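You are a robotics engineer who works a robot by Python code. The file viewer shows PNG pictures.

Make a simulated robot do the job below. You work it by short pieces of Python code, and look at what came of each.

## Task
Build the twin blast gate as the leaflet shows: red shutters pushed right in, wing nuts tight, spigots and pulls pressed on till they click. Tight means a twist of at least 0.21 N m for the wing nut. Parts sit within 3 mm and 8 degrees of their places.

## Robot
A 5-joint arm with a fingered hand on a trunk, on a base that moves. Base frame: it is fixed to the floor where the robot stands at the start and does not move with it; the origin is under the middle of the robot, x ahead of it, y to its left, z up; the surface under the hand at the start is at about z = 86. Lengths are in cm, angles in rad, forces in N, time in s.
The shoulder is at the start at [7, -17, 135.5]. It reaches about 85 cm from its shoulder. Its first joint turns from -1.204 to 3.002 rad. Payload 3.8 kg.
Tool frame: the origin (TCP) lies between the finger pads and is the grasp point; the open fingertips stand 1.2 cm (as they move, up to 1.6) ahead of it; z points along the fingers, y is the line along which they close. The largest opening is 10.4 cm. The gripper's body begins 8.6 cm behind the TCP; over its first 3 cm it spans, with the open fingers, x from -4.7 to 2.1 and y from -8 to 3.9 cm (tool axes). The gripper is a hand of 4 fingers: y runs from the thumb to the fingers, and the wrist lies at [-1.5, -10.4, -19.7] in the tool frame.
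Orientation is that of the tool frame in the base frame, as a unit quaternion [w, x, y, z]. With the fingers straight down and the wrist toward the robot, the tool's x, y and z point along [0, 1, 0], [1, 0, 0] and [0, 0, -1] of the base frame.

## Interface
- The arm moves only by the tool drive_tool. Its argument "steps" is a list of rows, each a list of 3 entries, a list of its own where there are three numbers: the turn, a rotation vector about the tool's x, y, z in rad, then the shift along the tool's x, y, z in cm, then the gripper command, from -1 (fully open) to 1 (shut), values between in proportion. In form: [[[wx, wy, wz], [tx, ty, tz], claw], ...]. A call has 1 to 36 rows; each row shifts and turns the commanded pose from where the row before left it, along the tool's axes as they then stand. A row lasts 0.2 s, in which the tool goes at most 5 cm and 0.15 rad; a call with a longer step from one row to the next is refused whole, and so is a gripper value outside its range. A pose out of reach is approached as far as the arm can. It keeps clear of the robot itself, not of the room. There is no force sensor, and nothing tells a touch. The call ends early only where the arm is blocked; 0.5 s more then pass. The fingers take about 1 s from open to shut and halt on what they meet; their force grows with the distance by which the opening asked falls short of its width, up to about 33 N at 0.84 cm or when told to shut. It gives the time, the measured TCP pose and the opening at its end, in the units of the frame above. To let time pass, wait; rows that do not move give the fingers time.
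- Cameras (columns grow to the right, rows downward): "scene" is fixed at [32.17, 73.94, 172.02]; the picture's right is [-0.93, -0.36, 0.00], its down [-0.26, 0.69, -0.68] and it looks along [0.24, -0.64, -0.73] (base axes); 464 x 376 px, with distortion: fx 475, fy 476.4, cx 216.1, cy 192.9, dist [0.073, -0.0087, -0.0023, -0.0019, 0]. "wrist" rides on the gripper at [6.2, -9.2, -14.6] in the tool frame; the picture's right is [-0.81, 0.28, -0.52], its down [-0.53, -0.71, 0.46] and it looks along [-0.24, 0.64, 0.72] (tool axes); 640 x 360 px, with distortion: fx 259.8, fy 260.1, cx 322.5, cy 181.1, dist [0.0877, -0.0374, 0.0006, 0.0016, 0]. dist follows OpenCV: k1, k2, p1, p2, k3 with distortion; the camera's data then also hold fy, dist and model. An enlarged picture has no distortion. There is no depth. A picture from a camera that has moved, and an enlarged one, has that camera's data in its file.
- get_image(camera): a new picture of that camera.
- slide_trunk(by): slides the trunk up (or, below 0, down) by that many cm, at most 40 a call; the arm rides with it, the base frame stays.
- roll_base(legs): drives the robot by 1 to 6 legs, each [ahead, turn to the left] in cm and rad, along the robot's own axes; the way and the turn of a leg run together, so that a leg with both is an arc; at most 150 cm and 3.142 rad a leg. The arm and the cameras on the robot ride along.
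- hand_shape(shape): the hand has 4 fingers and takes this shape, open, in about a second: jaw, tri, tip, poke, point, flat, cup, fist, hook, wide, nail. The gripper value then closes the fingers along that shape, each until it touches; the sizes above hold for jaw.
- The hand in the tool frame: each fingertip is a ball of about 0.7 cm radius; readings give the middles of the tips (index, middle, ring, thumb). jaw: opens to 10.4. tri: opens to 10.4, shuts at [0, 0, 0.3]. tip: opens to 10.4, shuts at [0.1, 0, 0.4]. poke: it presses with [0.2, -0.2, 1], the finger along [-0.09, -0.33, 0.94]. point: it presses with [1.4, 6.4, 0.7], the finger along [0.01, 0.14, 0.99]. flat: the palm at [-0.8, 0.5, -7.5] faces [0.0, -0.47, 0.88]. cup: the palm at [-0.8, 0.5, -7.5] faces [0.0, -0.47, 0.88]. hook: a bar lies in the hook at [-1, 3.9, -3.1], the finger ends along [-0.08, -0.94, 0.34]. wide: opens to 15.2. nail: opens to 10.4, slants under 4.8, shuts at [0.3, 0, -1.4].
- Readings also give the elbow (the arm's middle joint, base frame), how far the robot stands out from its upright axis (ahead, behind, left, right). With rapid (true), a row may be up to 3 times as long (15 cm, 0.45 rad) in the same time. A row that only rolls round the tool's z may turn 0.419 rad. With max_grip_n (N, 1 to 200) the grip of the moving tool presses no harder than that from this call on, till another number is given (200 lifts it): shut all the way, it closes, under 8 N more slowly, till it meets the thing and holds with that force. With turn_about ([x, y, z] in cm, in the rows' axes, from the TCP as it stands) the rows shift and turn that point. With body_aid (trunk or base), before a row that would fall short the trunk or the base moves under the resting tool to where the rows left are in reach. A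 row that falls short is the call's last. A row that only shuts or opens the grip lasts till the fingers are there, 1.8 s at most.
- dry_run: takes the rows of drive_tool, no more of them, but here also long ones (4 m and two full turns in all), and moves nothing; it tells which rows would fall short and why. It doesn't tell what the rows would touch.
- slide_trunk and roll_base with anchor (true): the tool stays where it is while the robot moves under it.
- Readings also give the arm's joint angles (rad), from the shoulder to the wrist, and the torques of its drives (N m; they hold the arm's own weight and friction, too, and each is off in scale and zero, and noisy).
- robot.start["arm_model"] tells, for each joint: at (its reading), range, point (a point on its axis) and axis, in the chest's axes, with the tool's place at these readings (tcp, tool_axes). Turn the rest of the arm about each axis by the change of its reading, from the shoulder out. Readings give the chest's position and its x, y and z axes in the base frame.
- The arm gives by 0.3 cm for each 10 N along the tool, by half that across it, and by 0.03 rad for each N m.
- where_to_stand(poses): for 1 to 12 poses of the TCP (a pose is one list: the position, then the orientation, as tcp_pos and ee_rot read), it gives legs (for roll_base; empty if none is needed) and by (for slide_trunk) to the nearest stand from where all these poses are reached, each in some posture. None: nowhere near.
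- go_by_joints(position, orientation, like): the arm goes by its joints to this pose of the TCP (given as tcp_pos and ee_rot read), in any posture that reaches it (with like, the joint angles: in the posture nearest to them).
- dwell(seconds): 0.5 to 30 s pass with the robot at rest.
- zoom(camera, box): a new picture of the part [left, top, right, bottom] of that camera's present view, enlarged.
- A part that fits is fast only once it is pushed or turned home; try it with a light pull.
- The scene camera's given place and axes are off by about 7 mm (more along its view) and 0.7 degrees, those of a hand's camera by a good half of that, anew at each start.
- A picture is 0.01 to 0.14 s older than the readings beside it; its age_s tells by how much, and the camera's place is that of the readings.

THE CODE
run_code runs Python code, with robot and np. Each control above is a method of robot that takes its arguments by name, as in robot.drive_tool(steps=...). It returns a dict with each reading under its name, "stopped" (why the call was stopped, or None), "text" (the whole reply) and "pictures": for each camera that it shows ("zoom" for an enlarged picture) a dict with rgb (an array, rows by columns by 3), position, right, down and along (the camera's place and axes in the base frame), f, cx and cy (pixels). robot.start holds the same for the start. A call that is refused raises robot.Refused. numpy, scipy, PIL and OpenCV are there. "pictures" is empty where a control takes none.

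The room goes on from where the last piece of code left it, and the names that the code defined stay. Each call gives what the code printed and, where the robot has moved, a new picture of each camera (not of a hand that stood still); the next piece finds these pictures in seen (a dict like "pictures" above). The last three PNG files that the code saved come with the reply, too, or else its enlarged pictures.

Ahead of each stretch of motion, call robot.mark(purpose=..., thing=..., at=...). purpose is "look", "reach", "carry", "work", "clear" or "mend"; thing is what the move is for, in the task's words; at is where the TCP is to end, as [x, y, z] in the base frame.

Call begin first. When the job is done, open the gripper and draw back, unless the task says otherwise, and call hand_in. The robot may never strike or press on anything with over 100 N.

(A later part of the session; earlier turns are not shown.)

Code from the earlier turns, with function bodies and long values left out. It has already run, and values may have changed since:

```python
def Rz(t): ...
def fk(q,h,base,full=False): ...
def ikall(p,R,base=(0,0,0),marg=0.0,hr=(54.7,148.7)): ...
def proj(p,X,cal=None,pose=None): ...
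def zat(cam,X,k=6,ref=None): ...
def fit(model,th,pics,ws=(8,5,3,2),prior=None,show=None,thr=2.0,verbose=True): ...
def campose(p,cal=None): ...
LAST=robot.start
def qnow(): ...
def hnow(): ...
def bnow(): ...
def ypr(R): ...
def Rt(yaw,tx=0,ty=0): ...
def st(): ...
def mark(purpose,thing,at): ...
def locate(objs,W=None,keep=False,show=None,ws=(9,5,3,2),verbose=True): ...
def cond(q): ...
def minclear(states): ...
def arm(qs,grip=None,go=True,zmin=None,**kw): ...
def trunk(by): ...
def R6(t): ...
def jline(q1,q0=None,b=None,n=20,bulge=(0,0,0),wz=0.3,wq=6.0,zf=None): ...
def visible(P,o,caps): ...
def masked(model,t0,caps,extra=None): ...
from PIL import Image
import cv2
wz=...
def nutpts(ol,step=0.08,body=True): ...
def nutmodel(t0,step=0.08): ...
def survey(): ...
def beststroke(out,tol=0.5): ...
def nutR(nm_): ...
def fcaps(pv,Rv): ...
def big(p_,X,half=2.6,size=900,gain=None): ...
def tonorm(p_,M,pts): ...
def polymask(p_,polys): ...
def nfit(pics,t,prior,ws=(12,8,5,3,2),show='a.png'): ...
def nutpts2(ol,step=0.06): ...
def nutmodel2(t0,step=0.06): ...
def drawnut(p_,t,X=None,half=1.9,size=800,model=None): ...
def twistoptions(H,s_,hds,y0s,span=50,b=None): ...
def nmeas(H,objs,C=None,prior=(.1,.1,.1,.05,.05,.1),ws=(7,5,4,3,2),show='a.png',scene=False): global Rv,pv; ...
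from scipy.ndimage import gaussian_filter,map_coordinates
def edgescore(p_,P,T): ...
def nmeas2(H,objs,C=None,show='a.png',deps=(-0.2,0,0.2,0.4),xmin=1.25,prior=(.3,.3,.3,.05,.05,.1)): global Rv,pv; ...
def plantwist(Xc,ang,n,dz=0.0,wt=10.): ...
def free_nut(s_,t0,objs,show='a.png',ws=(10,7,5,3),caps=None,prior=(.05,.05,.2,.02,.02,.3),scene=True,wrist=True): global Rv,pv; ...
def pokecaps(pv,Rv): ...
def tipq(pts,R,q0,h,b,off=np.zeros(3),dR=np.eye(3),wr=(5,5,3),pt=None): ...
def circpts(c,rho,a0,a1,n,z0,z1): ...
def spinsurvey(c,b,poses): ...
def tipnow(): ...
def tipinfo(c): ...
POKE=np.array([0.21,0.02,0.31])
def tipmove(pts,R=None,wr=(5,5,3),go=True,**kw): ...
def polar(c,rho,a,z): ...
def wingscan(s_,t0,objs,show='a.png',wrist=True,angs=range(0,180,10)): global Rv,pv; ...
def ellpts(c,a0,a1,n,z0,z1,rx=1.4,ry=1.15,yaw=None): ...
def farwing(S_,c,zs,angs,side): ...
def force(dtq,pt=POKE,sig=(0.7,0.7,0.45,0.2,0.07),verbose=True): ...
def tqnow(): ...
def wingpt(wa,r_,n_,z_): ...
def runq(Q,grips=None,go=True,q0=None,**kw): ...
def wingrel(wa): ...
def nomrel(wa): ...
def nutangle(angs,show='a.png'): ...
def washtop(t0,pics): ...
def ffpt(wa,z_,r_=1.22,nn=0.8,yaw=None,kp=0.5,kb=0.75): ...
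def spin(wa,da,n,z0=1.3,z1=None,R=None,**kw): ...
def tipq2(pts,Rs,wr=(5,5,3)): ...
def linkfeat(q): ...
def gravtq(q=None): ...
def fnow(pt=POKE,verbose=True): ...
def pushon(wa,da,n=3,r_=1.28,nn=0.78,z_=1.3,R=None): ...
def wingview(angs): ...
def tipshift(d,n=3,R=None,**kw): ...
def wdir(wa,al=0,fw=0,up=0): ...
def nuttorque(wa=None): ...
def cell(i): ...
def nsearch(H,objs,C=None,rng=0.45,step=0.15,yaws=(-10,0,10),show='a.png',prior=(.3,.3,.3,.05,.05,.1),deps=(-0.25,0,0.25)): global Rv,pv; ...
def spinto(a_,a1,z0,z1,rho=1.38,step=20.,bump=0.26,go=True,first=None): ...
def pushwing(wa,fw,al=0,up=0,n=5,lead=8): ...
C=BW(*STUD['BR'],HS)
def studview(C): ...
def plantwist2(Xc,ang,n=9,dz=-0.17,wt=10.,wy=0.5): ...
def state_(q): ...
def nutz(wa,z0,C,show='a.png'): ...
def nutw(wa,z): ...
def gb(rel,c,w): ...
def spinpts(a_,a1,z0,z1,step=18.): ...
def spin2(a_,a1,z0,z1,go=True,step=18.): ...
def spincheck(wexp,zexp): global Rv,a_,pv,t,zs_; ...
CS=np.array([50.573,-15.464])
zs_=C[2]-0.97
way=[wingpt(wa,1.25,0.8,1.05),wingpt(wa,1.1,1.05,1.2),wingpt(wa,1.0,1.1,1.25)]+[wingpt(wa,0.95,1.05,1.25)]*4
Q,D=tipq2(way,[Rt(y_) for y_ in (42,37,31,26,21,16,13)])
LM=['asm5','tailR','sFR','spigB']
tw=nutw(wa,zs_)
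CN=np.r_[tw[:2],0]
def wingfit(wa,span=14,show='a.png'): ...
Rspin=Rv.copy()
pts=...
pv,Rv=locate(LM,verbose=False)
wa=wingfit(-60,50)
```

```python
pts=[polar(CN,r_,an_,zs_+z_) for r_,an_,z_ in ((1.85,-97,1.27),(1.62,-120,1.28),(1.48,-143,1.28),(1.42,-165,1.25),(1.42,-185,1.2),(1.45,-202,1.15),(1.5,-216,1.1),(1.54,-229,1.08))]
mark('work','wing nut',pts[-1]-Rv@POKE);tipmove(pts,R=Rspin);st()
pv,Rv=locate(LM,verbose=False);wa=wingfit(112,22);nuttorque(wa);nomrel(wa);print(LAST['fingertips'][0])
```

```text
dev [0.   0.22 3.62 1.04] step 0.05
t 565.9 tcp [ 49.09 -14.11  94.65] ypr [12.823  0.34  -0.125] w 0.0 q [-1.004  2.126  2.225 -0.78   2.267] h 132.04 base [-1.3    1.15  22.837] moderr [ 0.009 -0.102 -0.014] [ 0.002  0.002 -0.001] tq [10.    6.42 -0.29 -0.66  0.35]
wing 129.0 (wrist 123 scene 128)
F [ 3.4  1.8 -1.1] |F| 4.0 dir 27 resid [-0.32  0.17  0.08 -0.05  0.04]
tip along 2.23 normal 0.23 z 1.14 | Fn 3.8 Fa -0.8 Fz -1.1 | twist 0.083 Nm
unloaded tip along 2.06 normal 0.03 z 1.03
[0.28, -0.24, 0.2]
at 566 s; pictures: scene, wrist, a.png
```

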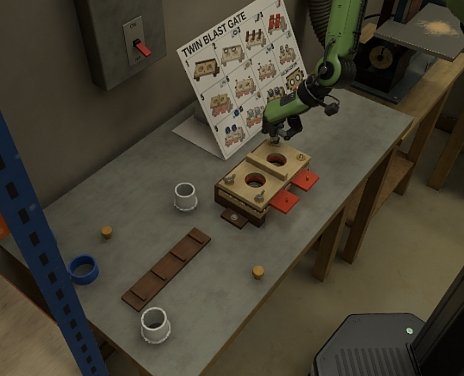

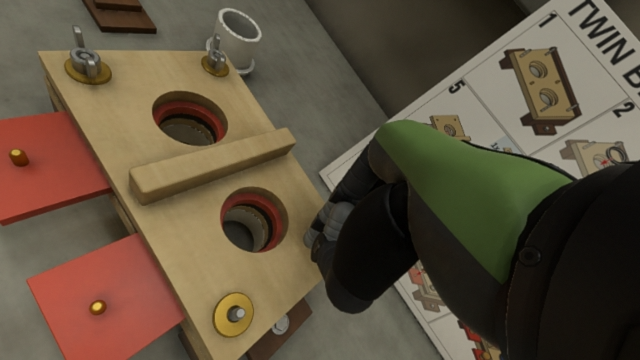

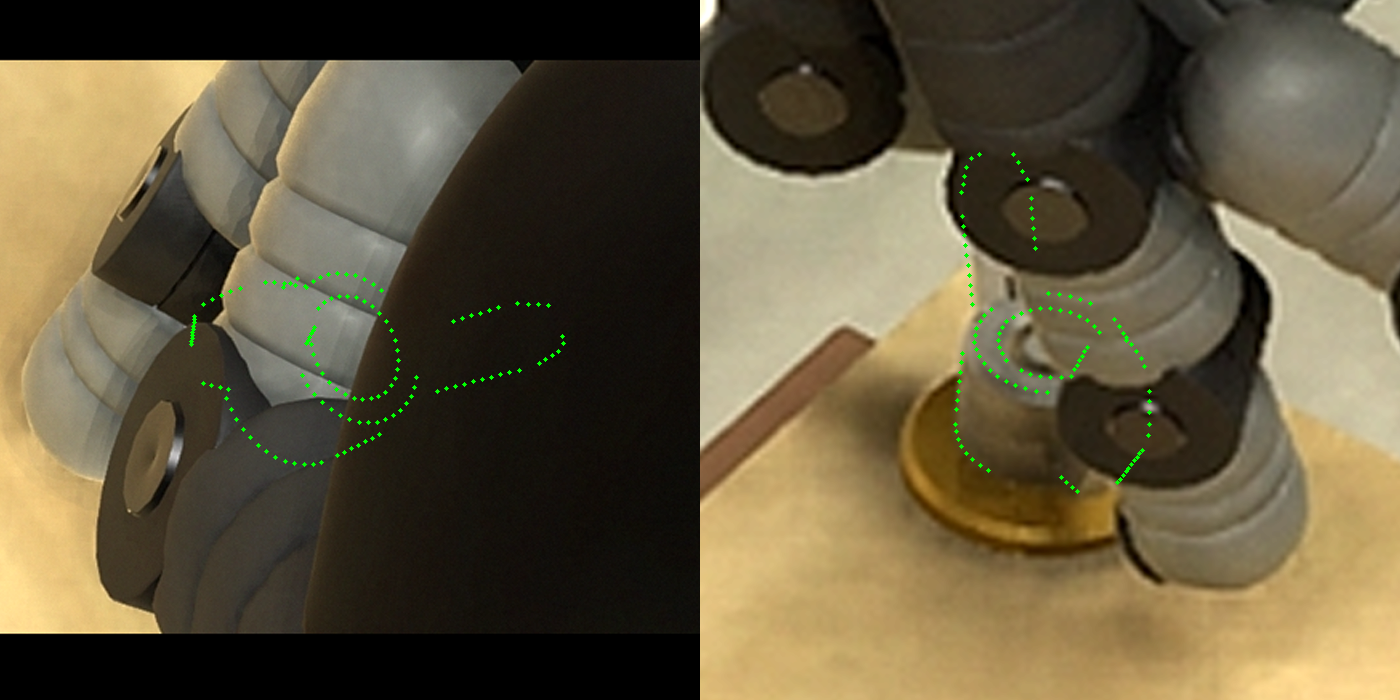

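```python
wa=127.0;CN=np.r_[C[:2]+[0.0,-0.03],0]
X=wingpt(wa,1.12,1.15,1.1);off=pv-fk(qnow(),hnow(),bnow())[0]
R_=Rt(105);q,h=min(ikall(X-R_@POKE-off,R_,bnow(),marg=0.05,hr=(100,148.3)),key=lambda x:np.linalg.norm(x[0]-qnow()));print(q.round(2),h,hnow(),cond(q),minclear([(q,h,bnow())]))
Q=jline(q,n=14,wz=0.3,wq=2.,bulge=(-0.5,-0.3,0.6))
for q_ in Q:
    p_,R1=fk(q_,hnow(),bnow());d_=p_+off+R1@POKE-np.r_[CN[:2],zs_];print('along %.2f normal %.2f z %.2f'%(d_@wdir(wa,1),-d_@wdir(wa,0,1),d_[2]),ypr(R1).round(0))
```

```text
[-0.96  2.15  1.68  0.68  0.92] 129.65527320455035 132.04 (np.float64(1.2257235571359084), np.float64(3.0904404602258255)) (np.float64(12.00670206594069), 'leaflet')
along 2.14 normal 0.33 z 1.00 [17.  1. -1.]
along 2.09 normal 0.49 z 0.91 [22.  1. -2.]
along 2.05 normal 0.64 z 0.76 [27.  2. -3.]
along 2.00 normal 0.76 z 0.52 [33.  2. -3.]
along 1.96 normal 0.85 z 0.14 [39.  3. -3.]
along 1.97 normal 0.95 z 0.08 [50.  4.  6.]
along 1.88 normal 1.11 z 0.90 [57.  4. 10.]
along 1.79 normal 1.20 z 1.47 [64.  3. 10.]
along 1.69 normal 1.26 z 1.94 [71.  2.  9.]
along 1.58 normal 1.29 z 2.34 [77.  1.  7.]
along 1.47 normal 1.28 z 2.68 [84.  1.  6.]
along 1.35 normal 1.26 z 2.99 [91.  0.  4.]
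along 1.24 normal 1.21 z 3.25 [98.  0.  2.]
along 1.12 normal 1.16 z 3.49 [105.   0.   0.]
at 566 s; pictures: none, as the robot has not moved
```

```python
mark('work','wing nut',X-R_@POKE)
trunk(1.8);arm(Q,zmin=94.8);st()
LM=['asm5','tailR','tailL','sFR']
pv,Rv=locate(LM);tw=nutw(wa,zs_);o_=nomrel(wa);wingfit(wa,10)
```

```text
t 570.3 tcp [ 49.13 -15.19  98.94] ypr [104.819  -0.326  -0.158] w 0.0 q [-0.958  2.145  1.684  0.682  0.92 ] h 133.91 base [-1.22   1.13  22.849] moderr [-0.008 -0.007 -0.09 ] [ 0.001 -0.001 -0.001] tq [ 9.83  6.93 -1.44  0.48  0.21]
vis [ 48.936 -15.102  98.88 ] [104.948  -0.147  -0.139] adj [-1.207 -1.203  0.103 -0.104  0.128 -0.115] n [('asm5', 135), ('tailR', 45), ('tailL', 70), ('sFR', 34)] med 0.72 inl 0.85
wrist nut [-0.055  0.098 -0.97 ] wing 126.4
unloaded tip along 1.36 normal 1.27 z 5.34
wing 128.0 (wrist 129 scene 127)
at 570 s; pictures: scene, wrist, a.png
```

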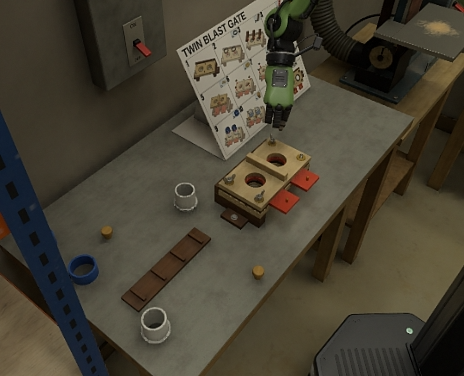

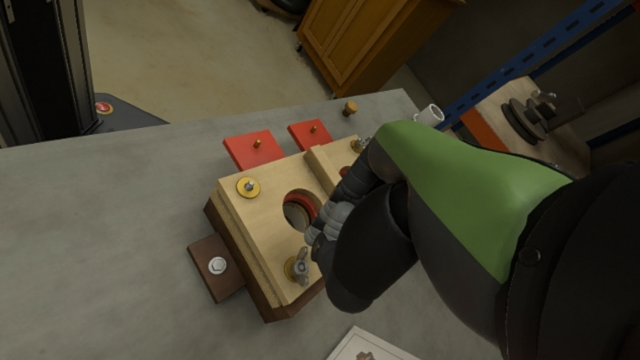

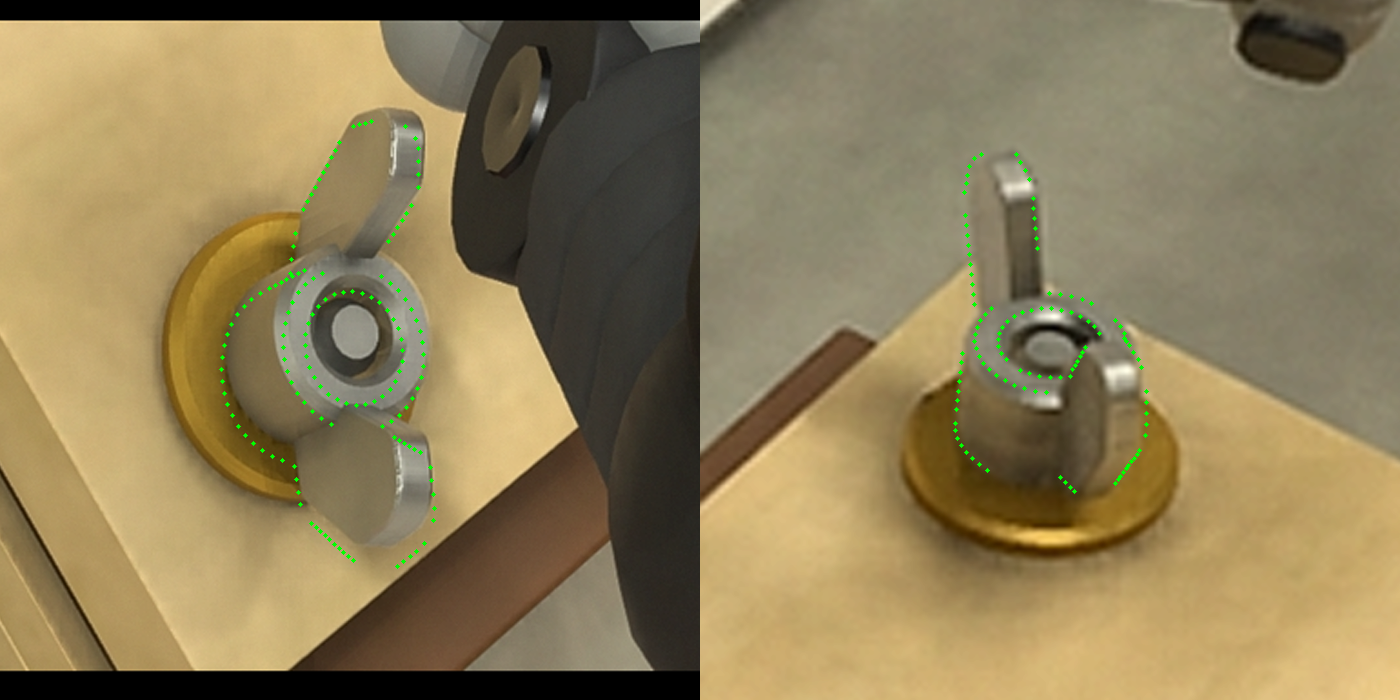

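```python
def zpic(box,cam='wrist',size=(900,506),gam=0.7):
    z_=robot.zoom(camera=cam,box=box)['pictures']['zoom']['rgb'].astype(float);z_=np.clip(255*(z_/np.percentile(z_,98))**gam,0,255).astype('uint8');return cv2.resize(z_,size)
ims=[zpic(b_) for b_ in ([70,0,270,112],[90,50,230,129],[200,0,360,90],[200,50,360,140])]
Image.fromarray(np.vstack([np.hstack(ims[:2]),np.hstack(ims[2:])])).save('a.png')
ims=[zpic(b_) for b_ in ([330,20,490,110],[400,20,600,132])]
Image.fromarray(np.hstack(ims)).save('b.png')
```

```text
at 570 s; pictures: a.png, b.png
```

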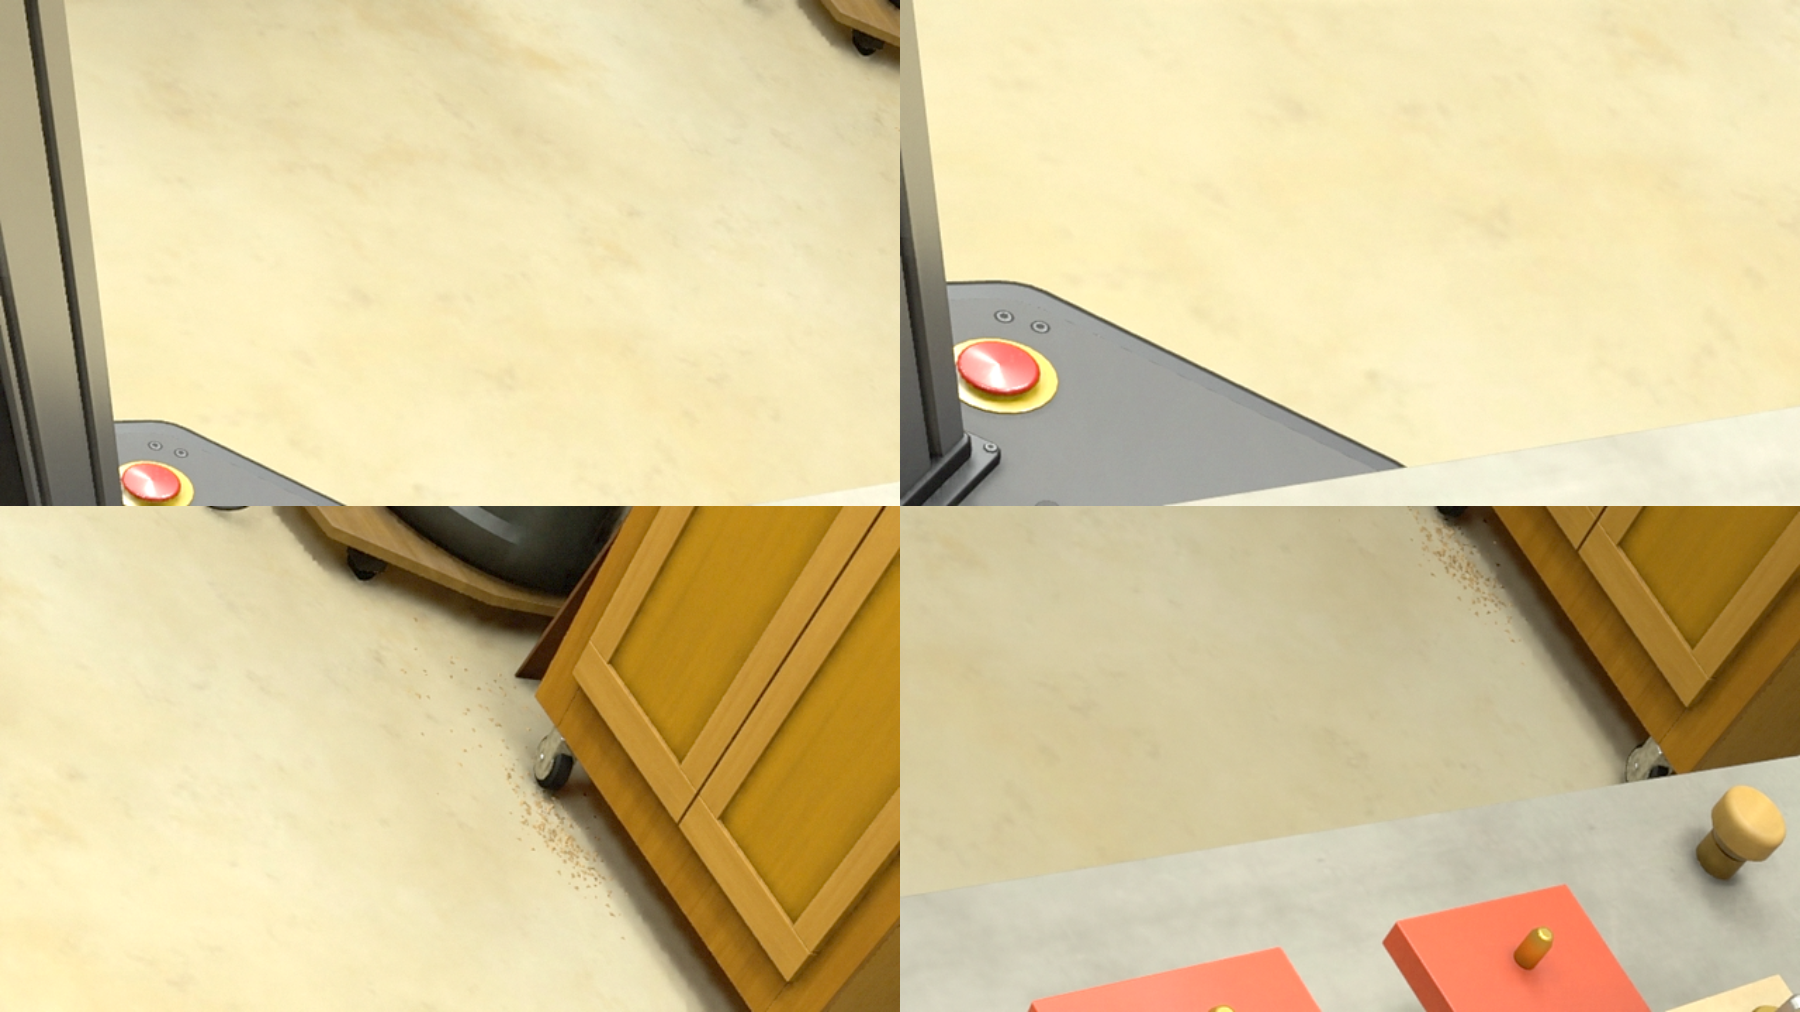

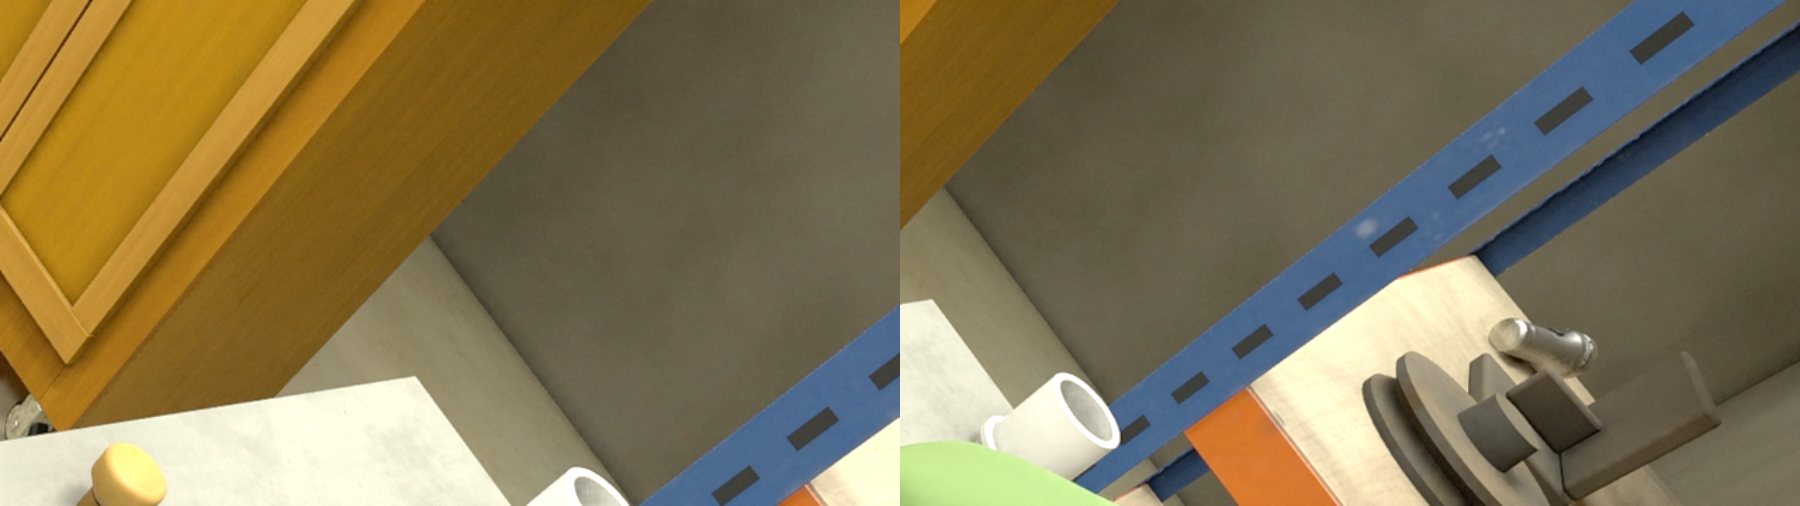

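```python
wa=127.0;CN=np.r_[tw[:2],0];o_=nomrel(wa)
trunk(1.1-o_[2]);st()
pv,Rv=locate(LM,verbose=False);o_=nomrel(wa);nuttorque(wa)
assert 0.85<o_[1]<1.5 and 0.9<o_[0]<1.5 and 0.9<o_[2]<1.3
X_=tipnow();d0=wdir(wa,1.15-o_[0],o_[1]-0.88,1.1-o_[2])
pts=[X_+d0]+[X_+d0+wdir(wa-8,0.0,1.1,-0.05)*s for s in (0.33,0.67,1)]
tipmove(pts,R=Rv);st()
pv,Rv=locate(LM,verbose=False);wa=wingfit(wa-20,26);nuttorque(wa);print(LAST['fingertips'][0])
```

```text
unloaded tip along 1.23 normal 1.30 z 5.34
t 571.4 tcp [ 49.23 -15.29  94.85] ypr [104.819  -0.212  -0.143] w 0.0 q [-0.958  2.147  1.682  0.682  0.922] h 129.73 base [-1.18   1.16  22.849] moderr [-0.043 -0.115 -0.025] [ 0.002  0.    -0.   ] tq [ 9.92  6.46 -1.04  0.32  0.19]
unloaded tip along 0.95 normal 1.36 z 1.28
F [ 0.1  1.1 -1.9] |F| 2.2 dir 85 resid [ 0.06 -0.29  0.    0.02 -0.03]
tip along 0.85 normal 1.36 z 1.29 | Fn 0.7 Fa 0.8 Fz -1.9 | twist 0.007 Nm
dev [0.   3.7  3.49 1.94] step 0.06
t 572.5 tcp [ 49.92 -14.3   94.53] ypr [103.143   4.031  -1.958] w 0.0 q [-0.958  2.201  1.737  0.55   0.963] h 129.67 base [-1.49   1.05  22.824] moderr [ 0.216 -0.074  0.104] [ 0.002  0.001 -0.002] tq [14.13  7.47 -3.44 -0.99 -0.06]
wing 81.0 (wrist 101 scene 83)
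F [ 7.9  5.3 -0.4] |F| 9.6 dir 34 resid [ 0.16 -0.42  0.05 -0.01 -0.  ]
tip along 0.41 normal 1.06 z 1.04 | Fn 7.0 Fa 6.5 Fz -0.4 | twist 0.038 Nm
[0.28, -0.34, 0.26]
at 573 s; pictures: scene, wrist, a.png
```

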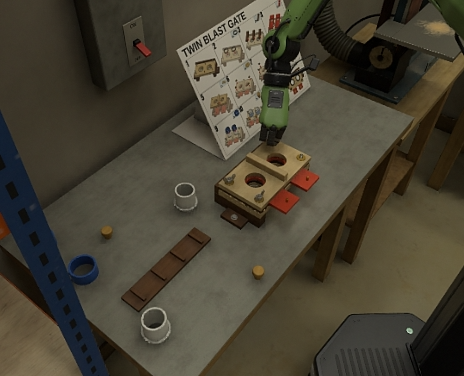

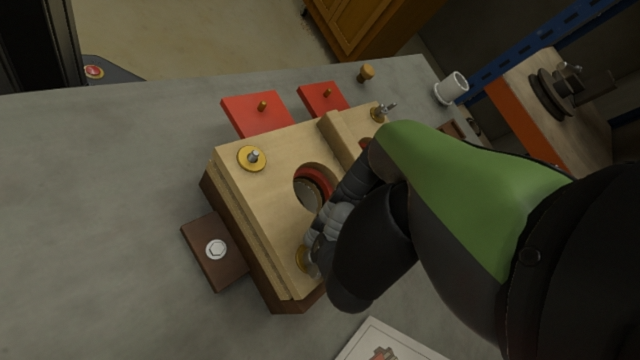

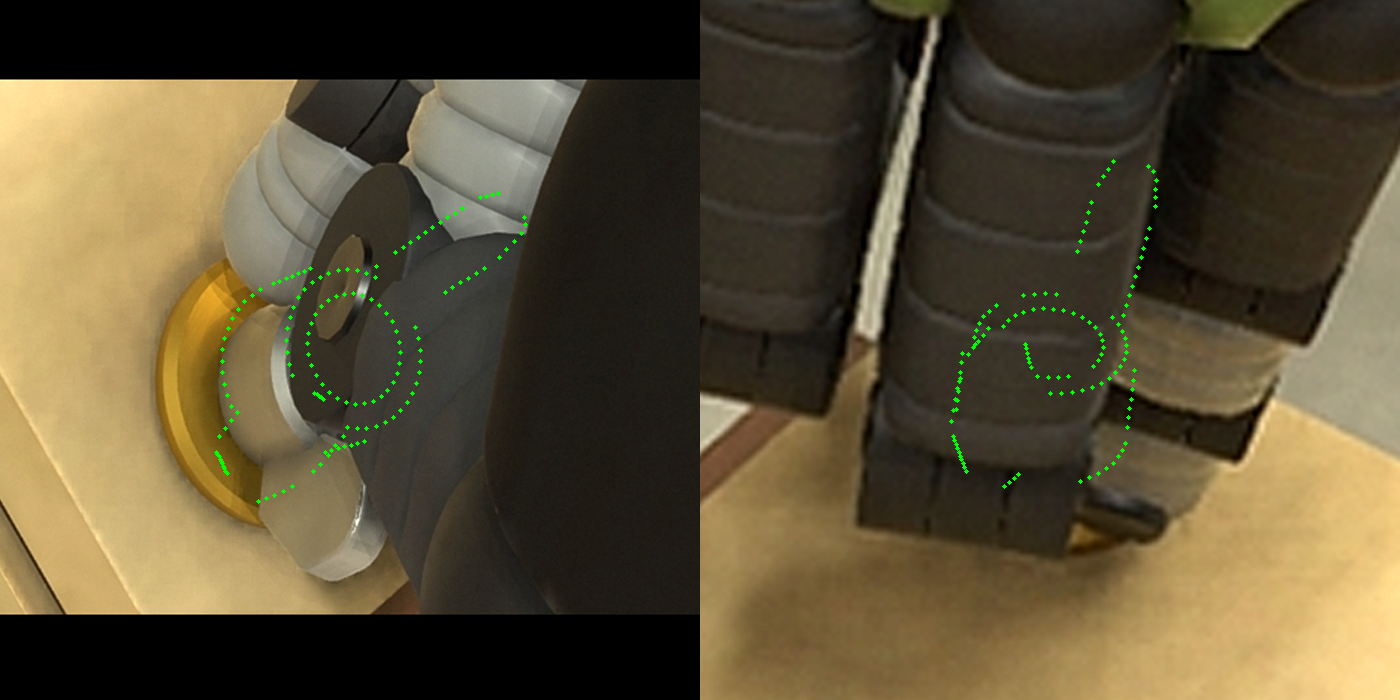

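```python
def nutw2(wa,span=20,rng=0.35,show='a.png'):
    global CN
    p_=wz(locate.W,np.r_[CN[:2],zs_+0.9],6);p_.pop('mask',None);cp=pokecaps(pv,Rv);o_=campose(p_)[0]
    cp=cp+[(pv+Rv@np.array(LAST['fingertips'])[3],pv+Rv@np.array([0.3,-2.6,-6.0]),0.85)]
    g=gaussian_filter(p_['rgb'].astype(float),(1.5,1.5,0));gy,gx=np.gradient(g,axis=(0,1));best=(-1,)
    for a in np.arange(wa-span,wa+span+.1,2.5):
        t0=np.r_[CN[:2],zs_,0,0,np.radians(a)];P,T=nutpts(R6(t0).T@(o_-t0[:3]),0.06);P=P@R6(t0).T+t0[:3];T=T@R6(t0).T;k_=visible(P,o_,cp);P,T=P[k_],T[k_]
        if len(P)<15: continue
        for dx in np.arange(-rng,rng+.01,0.05):
            for dy in np.arange(-rng,rng+.01,0.05):
                d=np.array([dx,dy,0]);uv=proj(p_,P+d);tv=proj(p_,P+d+0.01*T)-uv;n_=np.c_[-tv[:,1],tv[:,0]];n_/=np.linalg.norm(n_,axis=1)[:,None]+1e-9
                i_=np.clip(uv[:,1].astype(int),0,g.shape[0]-1);j_=np.clip(uv[:,0].astype(int),0,g.shape[1]-1)
                e=np.linalg.norm(gx[i_,j_]*n_[:,:1]+gy[i_,j_]*n_[:,1:],axis=1);sc=np.sum(np.sqrt(np.minimum(e,8)))/(len(e)+20)
                if sc>best[0]: best=(sc,a,dx,dy)
    t=np.r_[CN[0]+best[2],CN[1]+best[3],zs_,0,0,np.radians(best[1])]
    t=fit(masked(nutmodel(t,0.05),t,cp),t,[p_],ws=(4,3,2),prior=[.05,.05,.001,.0005,.0005,.05],verbose=False);CN=np.r_[t[:2],0]
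    if show:
        S_=zat('scene',np.r_[CS,zs_+0.9],6);Image.fromarray(np.hstack([drawnut(p_,t,half=2.8,size=700,model=nutmodel),drawnut(S_,np.r_[CS,t[2:]],half=2.8,size=700,model=nutmodel)])).save(show)
    print('wrist nut',(t[:3]-C).round(3),'wing %.1f'%np.degrees(t[5]));return np.degrees(t[5])
wa=nutw2(110,20);nuttorque(wa);nomrel(wa)
```

```text
wrist nut [-0.149 -0.105 -0.97 ] wing 106.4
F [ 7.9  5.3 -0.4] |F| 9.6 dir 34 resid [ 0.16 -0.42  0.05 -0.01 -0.  ]
tip along 1.00 normal 0.64 z 1.04 | Fn 9.1 Fa 2.9 Fz -0.4 | twist 0.095 Nm
unloaded tip along 1.35 normal 0.55 z 0.97
at 573 s; pictures: a.png
```

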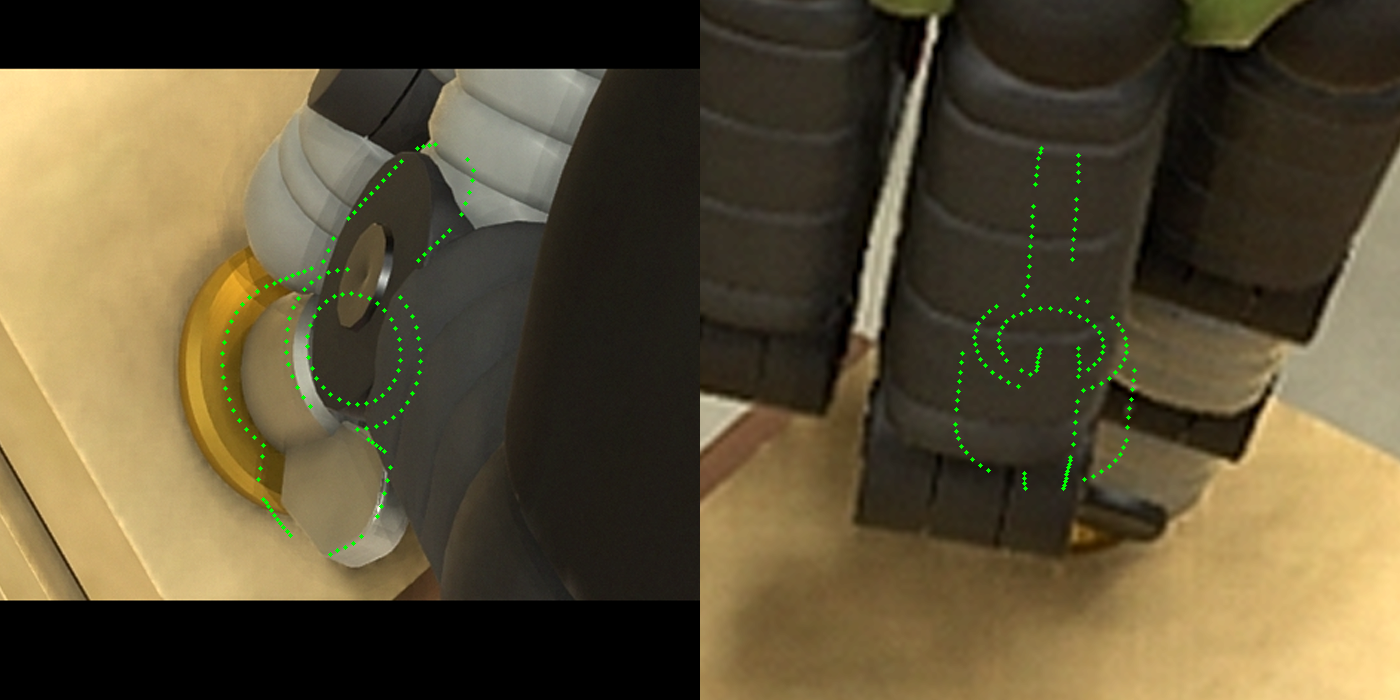

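```python
p_=wz(locate.W,np.r_[CN[:2],zs_+0.9],6);_,M_=big(p_,np.r_[CN[:2],zs_+0.9],2.8,700)
POKEMASK=[tonorm(p_,M_,[(330,-300),(285,95),(228,195),(238,275),(290,305),(303,305),(300,335),(308,408),(340,434),(378,450),(410,550),(432,610),(600,1100),(2000,1100),(2000,-300)])]
def nutw2(wa,span=20,rng=0.35,show='a.png'):
    global CN
    p_=wz(locate.W,np.r_[CN[:2],zs_+0.9],6);p_['mask']=polymask(p_,POKEMASK);o_=campose(p_)[0]
    g=gaussian_filter(p_['rgb'].astype(float),(1.5,1.5,0));gy,gx=np.gradient(g,axis=(0,1));best=(-1,)
    for a in np.arange(wa-span,wa+span+.1,2.5):
        t0=np.r_[CN[:2],zs_,0,0,np.radians(a)];P,T=nutmodel2(t0)(t0,o_,0)
        for dx in np.arange(-rng,rng+.01,0.04):
            for dy in np.arange(-rng,rng+.01,0.04):
                d=np.array([dx,dy,0]);uv=proj(p_,P+d);tv=proj(p_,P+d+0.01*T)-uv;n_=np.c_[-tv[:,1],tv[:,0]];n_/=np.linalg.norm(n_,axis=1)[:,None]+1e-9
                i_=np.clip(uv[:,1].astype(int),0,g.shape[0]-1);j_=np.clip(uv[:,0].astype(int),0,g.shape[1]-1);k_=p_['mask'][i_,j_]
                e=np.linalg.norm(gx[i_,j_]*n_[:,:1]+gy[i_,j_]*n_[:,1:],axis=1)[k_];sc=np.sum(np.sqrt(np.minimum(e,6)))/(len(e)+25)
                if sc>best[0]: best=(sc,a,dx,dy)
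    t=np.r_[CN[0]+best[2],CN[1]+best[3],zs_,0,0,np.radians(best[1])]
    t=fit(nutmodel2(t),t,[p_],ws=(4,3,2),prior=[.05,.05,.001,.0005,.0005,.05],verbose=False);CN=np.r_[t[:2],0]
    if show:
        S_=zat('scene',np.r_[CS,zs_+0.9],6);Image.fromarray(np.hstack([drawnut(p_,t,half=2.8,size=700),drawnut(S_,np.r_[CS,t[2:]],half=2.8,size=700,model=nutmodel)])).save(show)
    print('wrist nut',(t[:3]-C).round(3),'wing %.1f'%np.degrees(t[5]));return np.degrees(t[5])
wa=nutw2(108,15);nuttorque(wa);nomrel(wa)
```

```text
wrist nut [ 0.019 -0.055 -0.97 ] wing 109.4
F [ 7.9  5.3 -0.4] |F| 9.6 dir 34 resid [ 0.16 -0.42  0.05 -0.01 -0.  ]
tip along 1.04 normal 0.76 z 1.04 | Fn 9.2 Fa 2.4 Fz -0.4 | twist 0.099 Nm
unloaded tip along 1.38 normal 0.65 z 0.97
at 573 s; pictures: a.png
```

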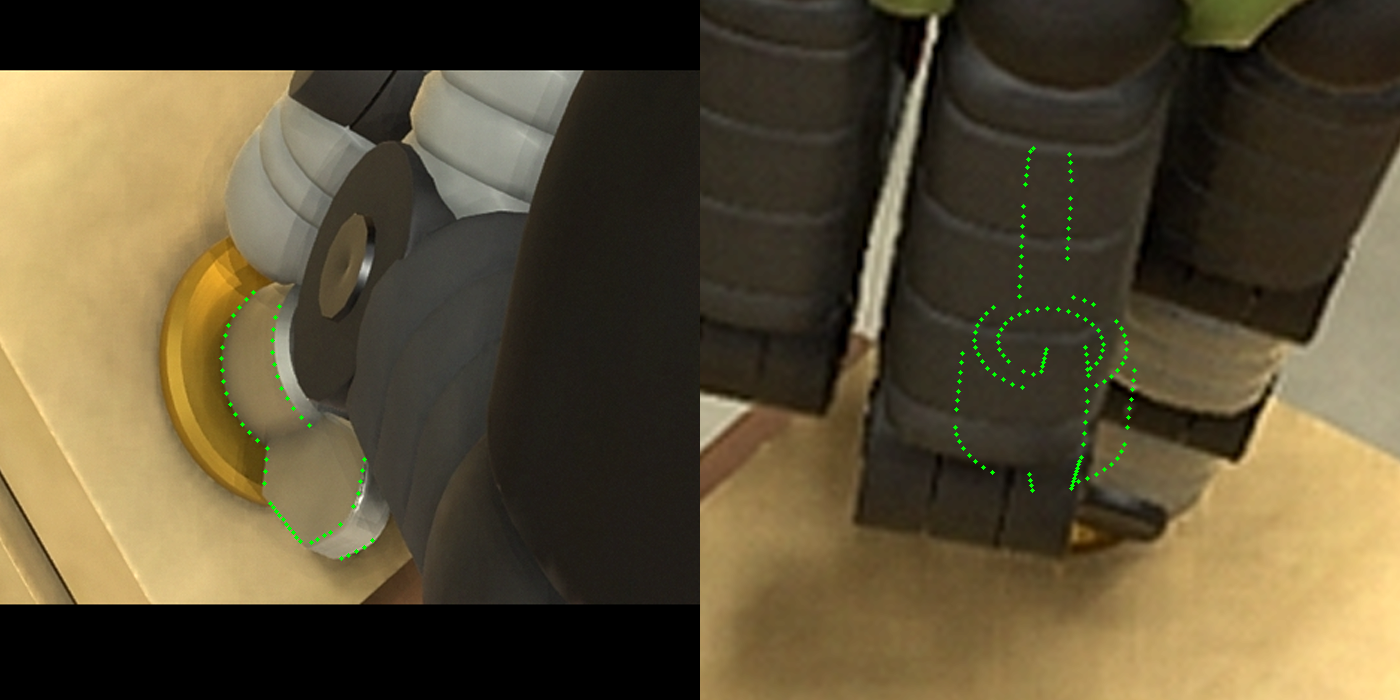

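```python
def pushwing2(wa,fw,al=0,up=0,n=4,lead=8,dyaw=0):
    X_=tipnow();d0=wdir(wa-lead,al,fw,up);ss=np.linspace(0,1,n+1)[1:];Q,D=tipq2([X_+d0*s for s in ss],[Rz(np.radians(dyaw*s))@Rv for s in ss])
    print('end',ypr(fk(Q[-1],hnow(),bnow())[1]).round(1),'step',np.abs(np.diff(np.vstack([qnow(),Q]),axis=0)).max().round(2));runq(Q);st()
pushwing2(wa,1.3,al=-0.1,up=0.0,lead=10,dyaw=-10)
pv,Rv=locate(LM,verbose=False);wa=nutw2(wa-16,18);nuttorque(wa);nomrel(wa);print(LAST['fingertips'][0])
```

```text
end [92.2  5.7 -3. ] step 0.04
t 573.8 tcp [ 50.49 -13.88  94.57] ypr [92.293  5.328 -2.532] w 0.0 q [-0.934  2.178  1.782  0.41   1.115] h 129.71 base [-1.68   1.21  22.842] moderr [ 0.061 -0.03   0.201] [ 0.002 -0.001  0.002] tq [17.71  8.82 -8.28 -3.4  -0.5 ]
wrist nut [ 0.013 -0.061 -0.97 ] wing 75.4
F [19.7  5.6 -0.9] |F| 20.5 dir 16 resid [ 0.17 -0.47  0.06  0.02 -0.05]
tip along 1.17 normal 0.74 z 1.09 | Fn 17.6 Fa 10.4 Fz -0.9 | twist 0.222 Nm
unloaded tip along 1.32 normal 0.67 z 0.99
[0.31, -0.11, 0.21]
at 574 s; pictures: scene, wrist, a.png
```

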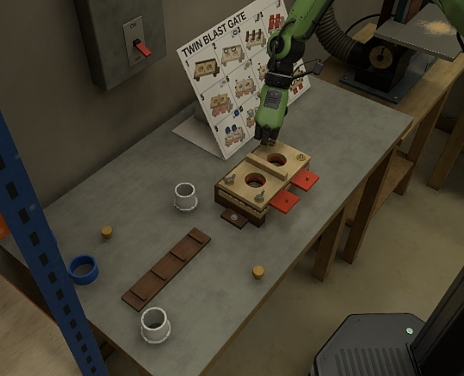

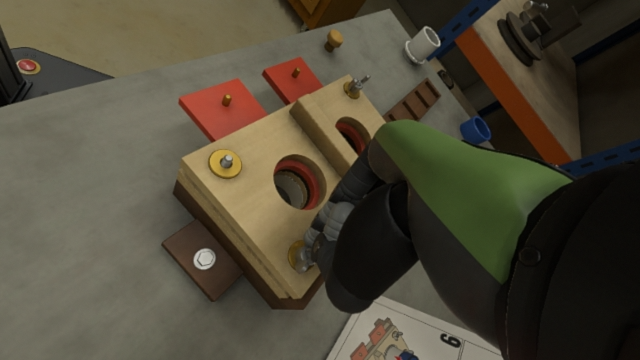

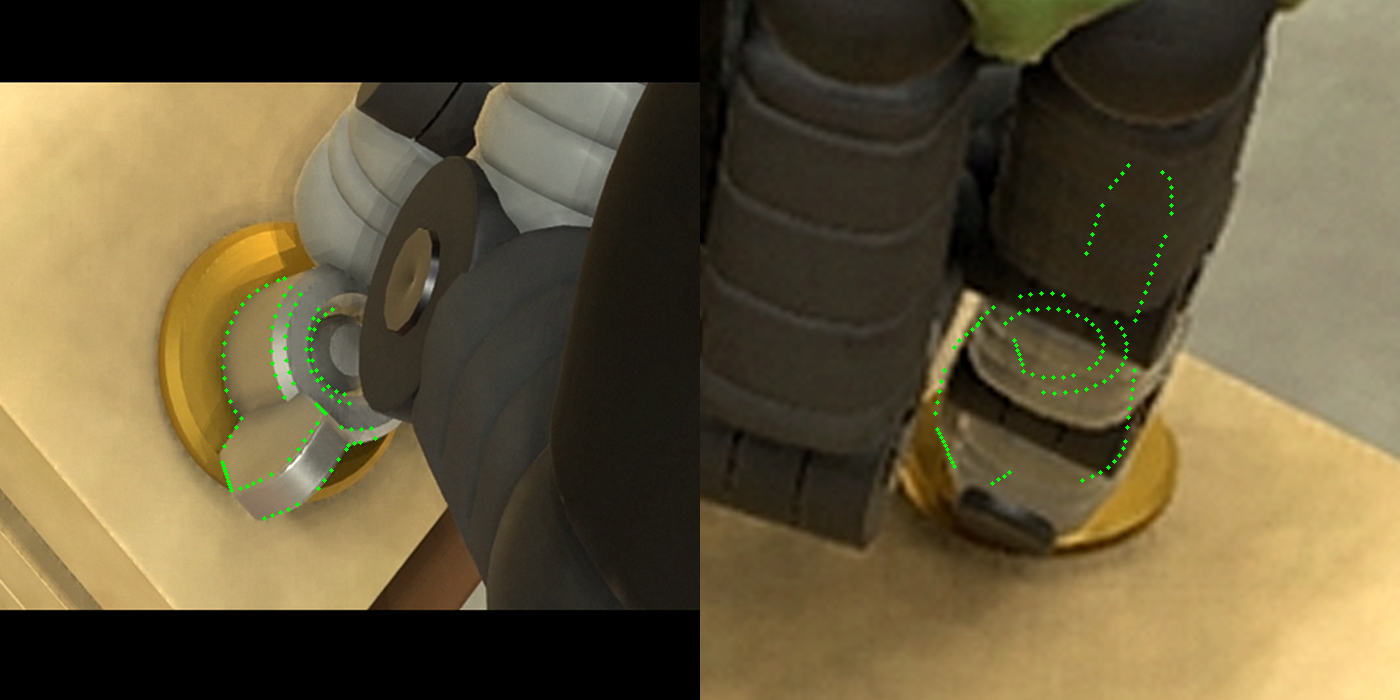

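```python
pushwing2(wa,1.05,al=-0.2,up=0.03,lead=12,dyaw=-16)
pv,Rv=locate(LM,verbose=False);wa=nutw2(wa-18,18);nuttorque(wa);nomrel(wa);print(LAST['fingertips'][0])
```

```text
end [78.5  3.6 -0.6] step 0.04
t 575.3 tcp [ 52.55 -14.91  94.5 ] ypr [78.458  3.638 -1.635] w 0.0 q [-0.899  2.103  1.777  0.332  1.279] h 129.71 base [-1.12   1.27  22.855] moderr [-0.011 -0.196 -0.146] [-0.001  0.002 -0.001] tq [ 9.79  7.97 -0.86  0.18  0.21]
wrist nut [ 0.02  -0.052 -0.97 ] wing 63.4
F [ 0.7  2.  -1.9] |F| 2.9 dir 70 resid [-0.12  0.41 -0.04  0.02 -0.02]
tip along 1.48 normal -1.14 z 1.18 | Fn -0.2 Fa 2.2 Fz -1.9 | twist -0.001 Nm
unloaded tip along 1.25 normal -1.23 z 1.07
[0.24, 0.26, 0.18]
at 575 s; pictures: scene, wrist, a.png
```

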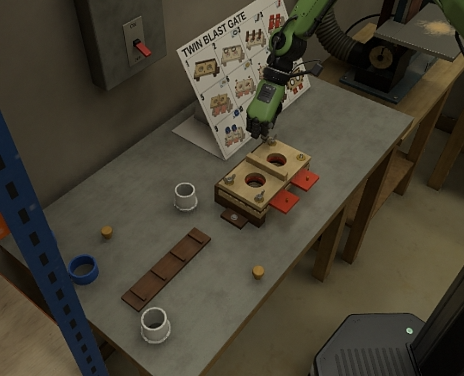

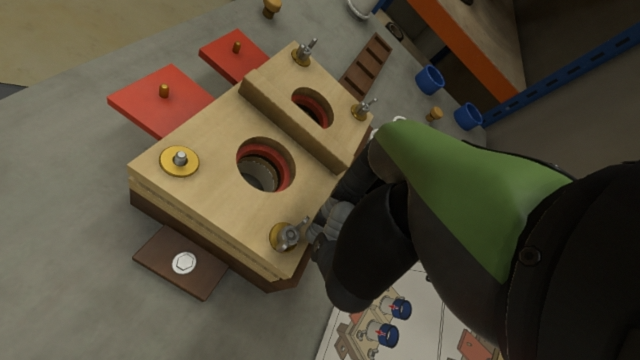

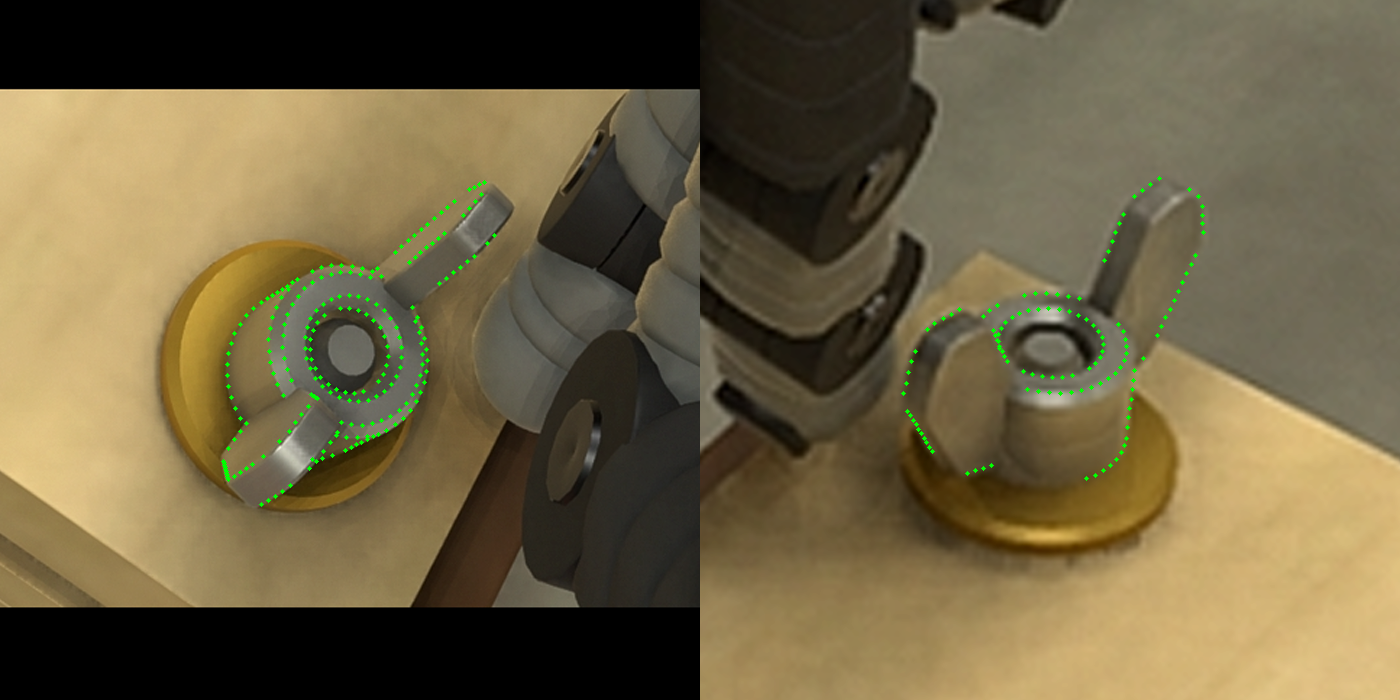

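```python
X=wingpt(wa,1.12,1.15,1.15);off=pv-fk(qnow(),hnow(),bnow())[0]
R_=Rt(58);q,h=min(ikall(X-R_@POKE-off,R_,bnow(),marg=0.05,hr=(100,148.3)),key=lambda x:np.linalg.norm(x[0]-qnow()));print(q.round(2),h,hnow(),cond(q))
Q=jline(q,n=7,wz=0.5,wq=2.);lift=h+1.9-hnow();zz_=[]
for q_ in Q:
    p_,R1=fk(q_,hnow()+lift,bnow());d_=p_+off+R1@POKE-np.r_[CN[:2],zs_];zz_.append(d_[2]);print('along %.2f normal %.2f z %.2f'%(d_@wdir(wa,1),-d_@wdir(wa,0,1),d_[2]),ypr(R1).round(0))
assert min(zz_)>2.8
mark('mend','wing nut',X-R_@POKE)
trunk(lift);arm(Q);st()
pv,Rv=locate(LM,verbose=False);wa=nutw2(wa,5,0.25);o_=nomrel(wa)
```

```text
[-0.87  1.95  1.96 -0.    1.46] 131.4948764402881 129.71 (np.float64(0.8904635027058542), np.float64(3.2097970227266646))
along 1.23 normal -0.89 z 4.50 [76.  3. -2.]
along 1.21 normal -0.55 z 4.25 [73.  2. -1.]
along 1.20 normal -0.21 z 4.00 [70.  2. -1.]
along 1.18 normal 0.13 z 3.75 [67.  1. -1.]
along 1.16 normal 0.47 z 3.51 [64.  1. -0.]
along 1.14 normal 0.81 z 3.27 [61.  0. -0.]
along 1.11 normal 1.15 z 3.05 [58.  0.  0.]
t 577.8 tcp [ 50.24 -13.93  96.89] ypr [57.842  0.032  0.11 ] w 0.0 q [-0.873  1.953  1.957 -0.003  1.471] h 133.43 base [-1.35   1.13  22.849] moderr [ 0.193 -0.021  0.209] [ 0.001 -0.003 -0.   ] tq [ 9.11  7.3  -0.47  0.18  0.18]
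wrist nut [ 0.003  0.045 -0.97 ] wing 63.0
unloaded tip along 1.19 normal 1.21 z 3.13
at 578 s; pictures: scene, wrist, a.png
```

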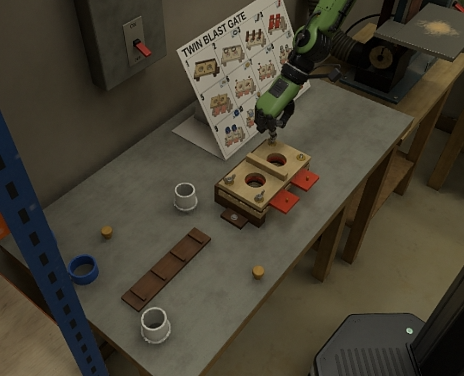

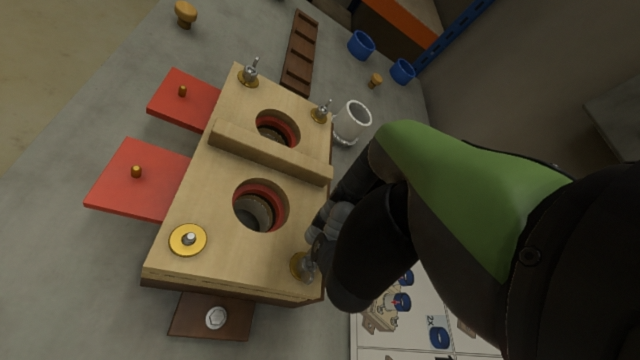

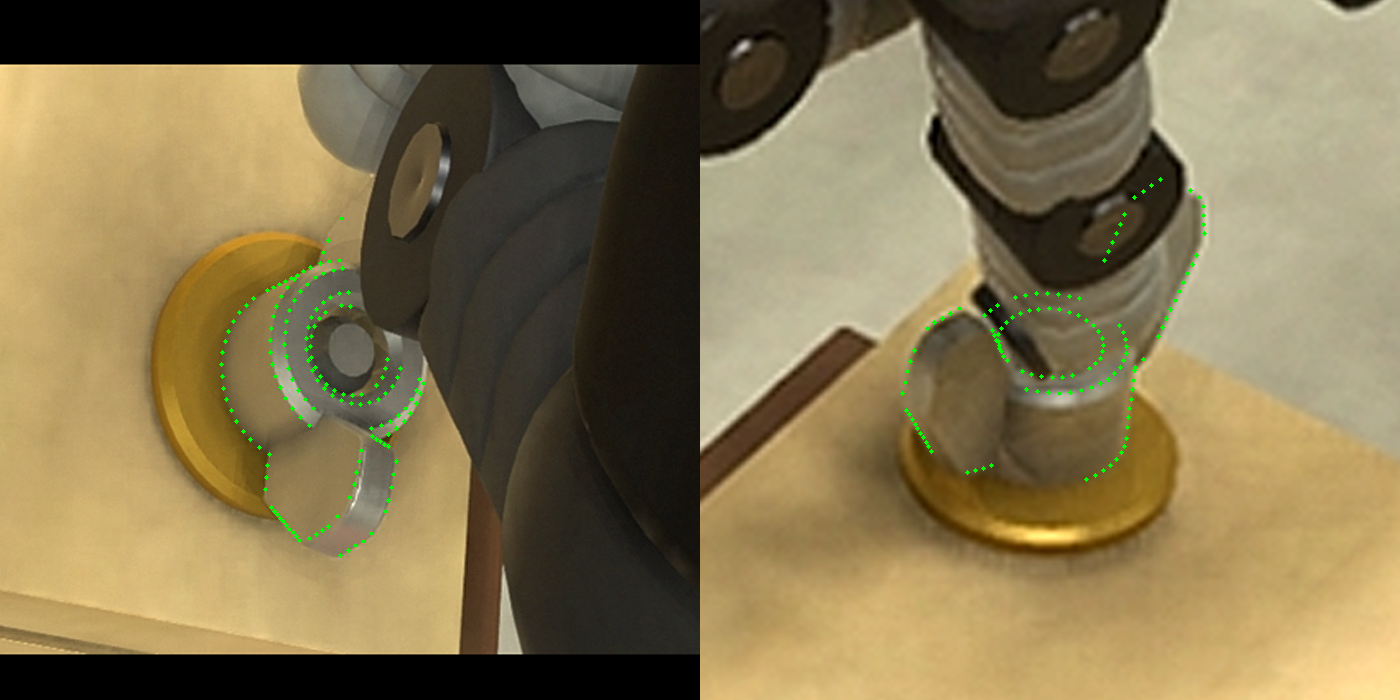

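```python
mark('work','wing nut',wingpt(45,1.05,0.7,1.1)-Rv@POKE)
trunk(1.15-o_[2]);st()
pv=pv+[0,0,1.15-o_[2]];pv[:2]=pv[:2]
X_=tipnow();d0=wdir(wa,1.1-o_[0],o_[1]-0.88,0)
pts=[X_+d0]+[X_+d0+wdir(wa-5,0.0,1.75,-0.15)*s for s in (0.25,0.5,0.75,1)]
tipmove(pts,R=Rv);st()
pv,Rv=locate(LM,verbose=False);wa=nutw2(wa-8,12,0.25);nuttorque(wa);nomrel(wa);print(LAST['fingertips'][0])
```

```text
t 578.7 tcp [ 50.19 -13.97  94.67] ypr [57.842  0.032  0.11 ] w 0.0 q [-0.871  1.953  1.955  0.     1.468] h 131.44 base [-1.34   1.14  22.849] moderr [ 0.033 -0.067 -0.091] [ 0.    -0.001 -0.003] tq [ 7.95  8.36 -0.28  0.19  0.29]
dev [0.   2.79 0.22 2.55] step 0.02
t 580.1 tcp [ 50.68 -14.33  94.58] ypr [55.918  2.359 -0.124] w 0.0 q [-0.895  2.004  1.93  -0.01   1.536] h 131.34 base [-1.61   1.39  22.893] moderr [ 0.006 -0.119  0.174] [-0.001 -0.002 -0.001] tq [ 12.97   8.69 -11.3   -4.83  -0.59]
wrist nut [-0.017  0.048 -0.97 ] wing 61.4
F [ 19.1 -10.6  -2.9] |F| 22.1 dir -29 resid [-0.04  0.25  0.02  0.   -0.02]
tip along 1.15 normal 0.69 z 1.16 | Fn 21.9 Fa -0.2 Fz -2.9 | twist 0.252 Nm
unloaded tip along 1.14 normal 0.58 z 1.07
[0.32, 0.02, 0.22]
at 580 s; pictures: scene, wrist, a.png
```

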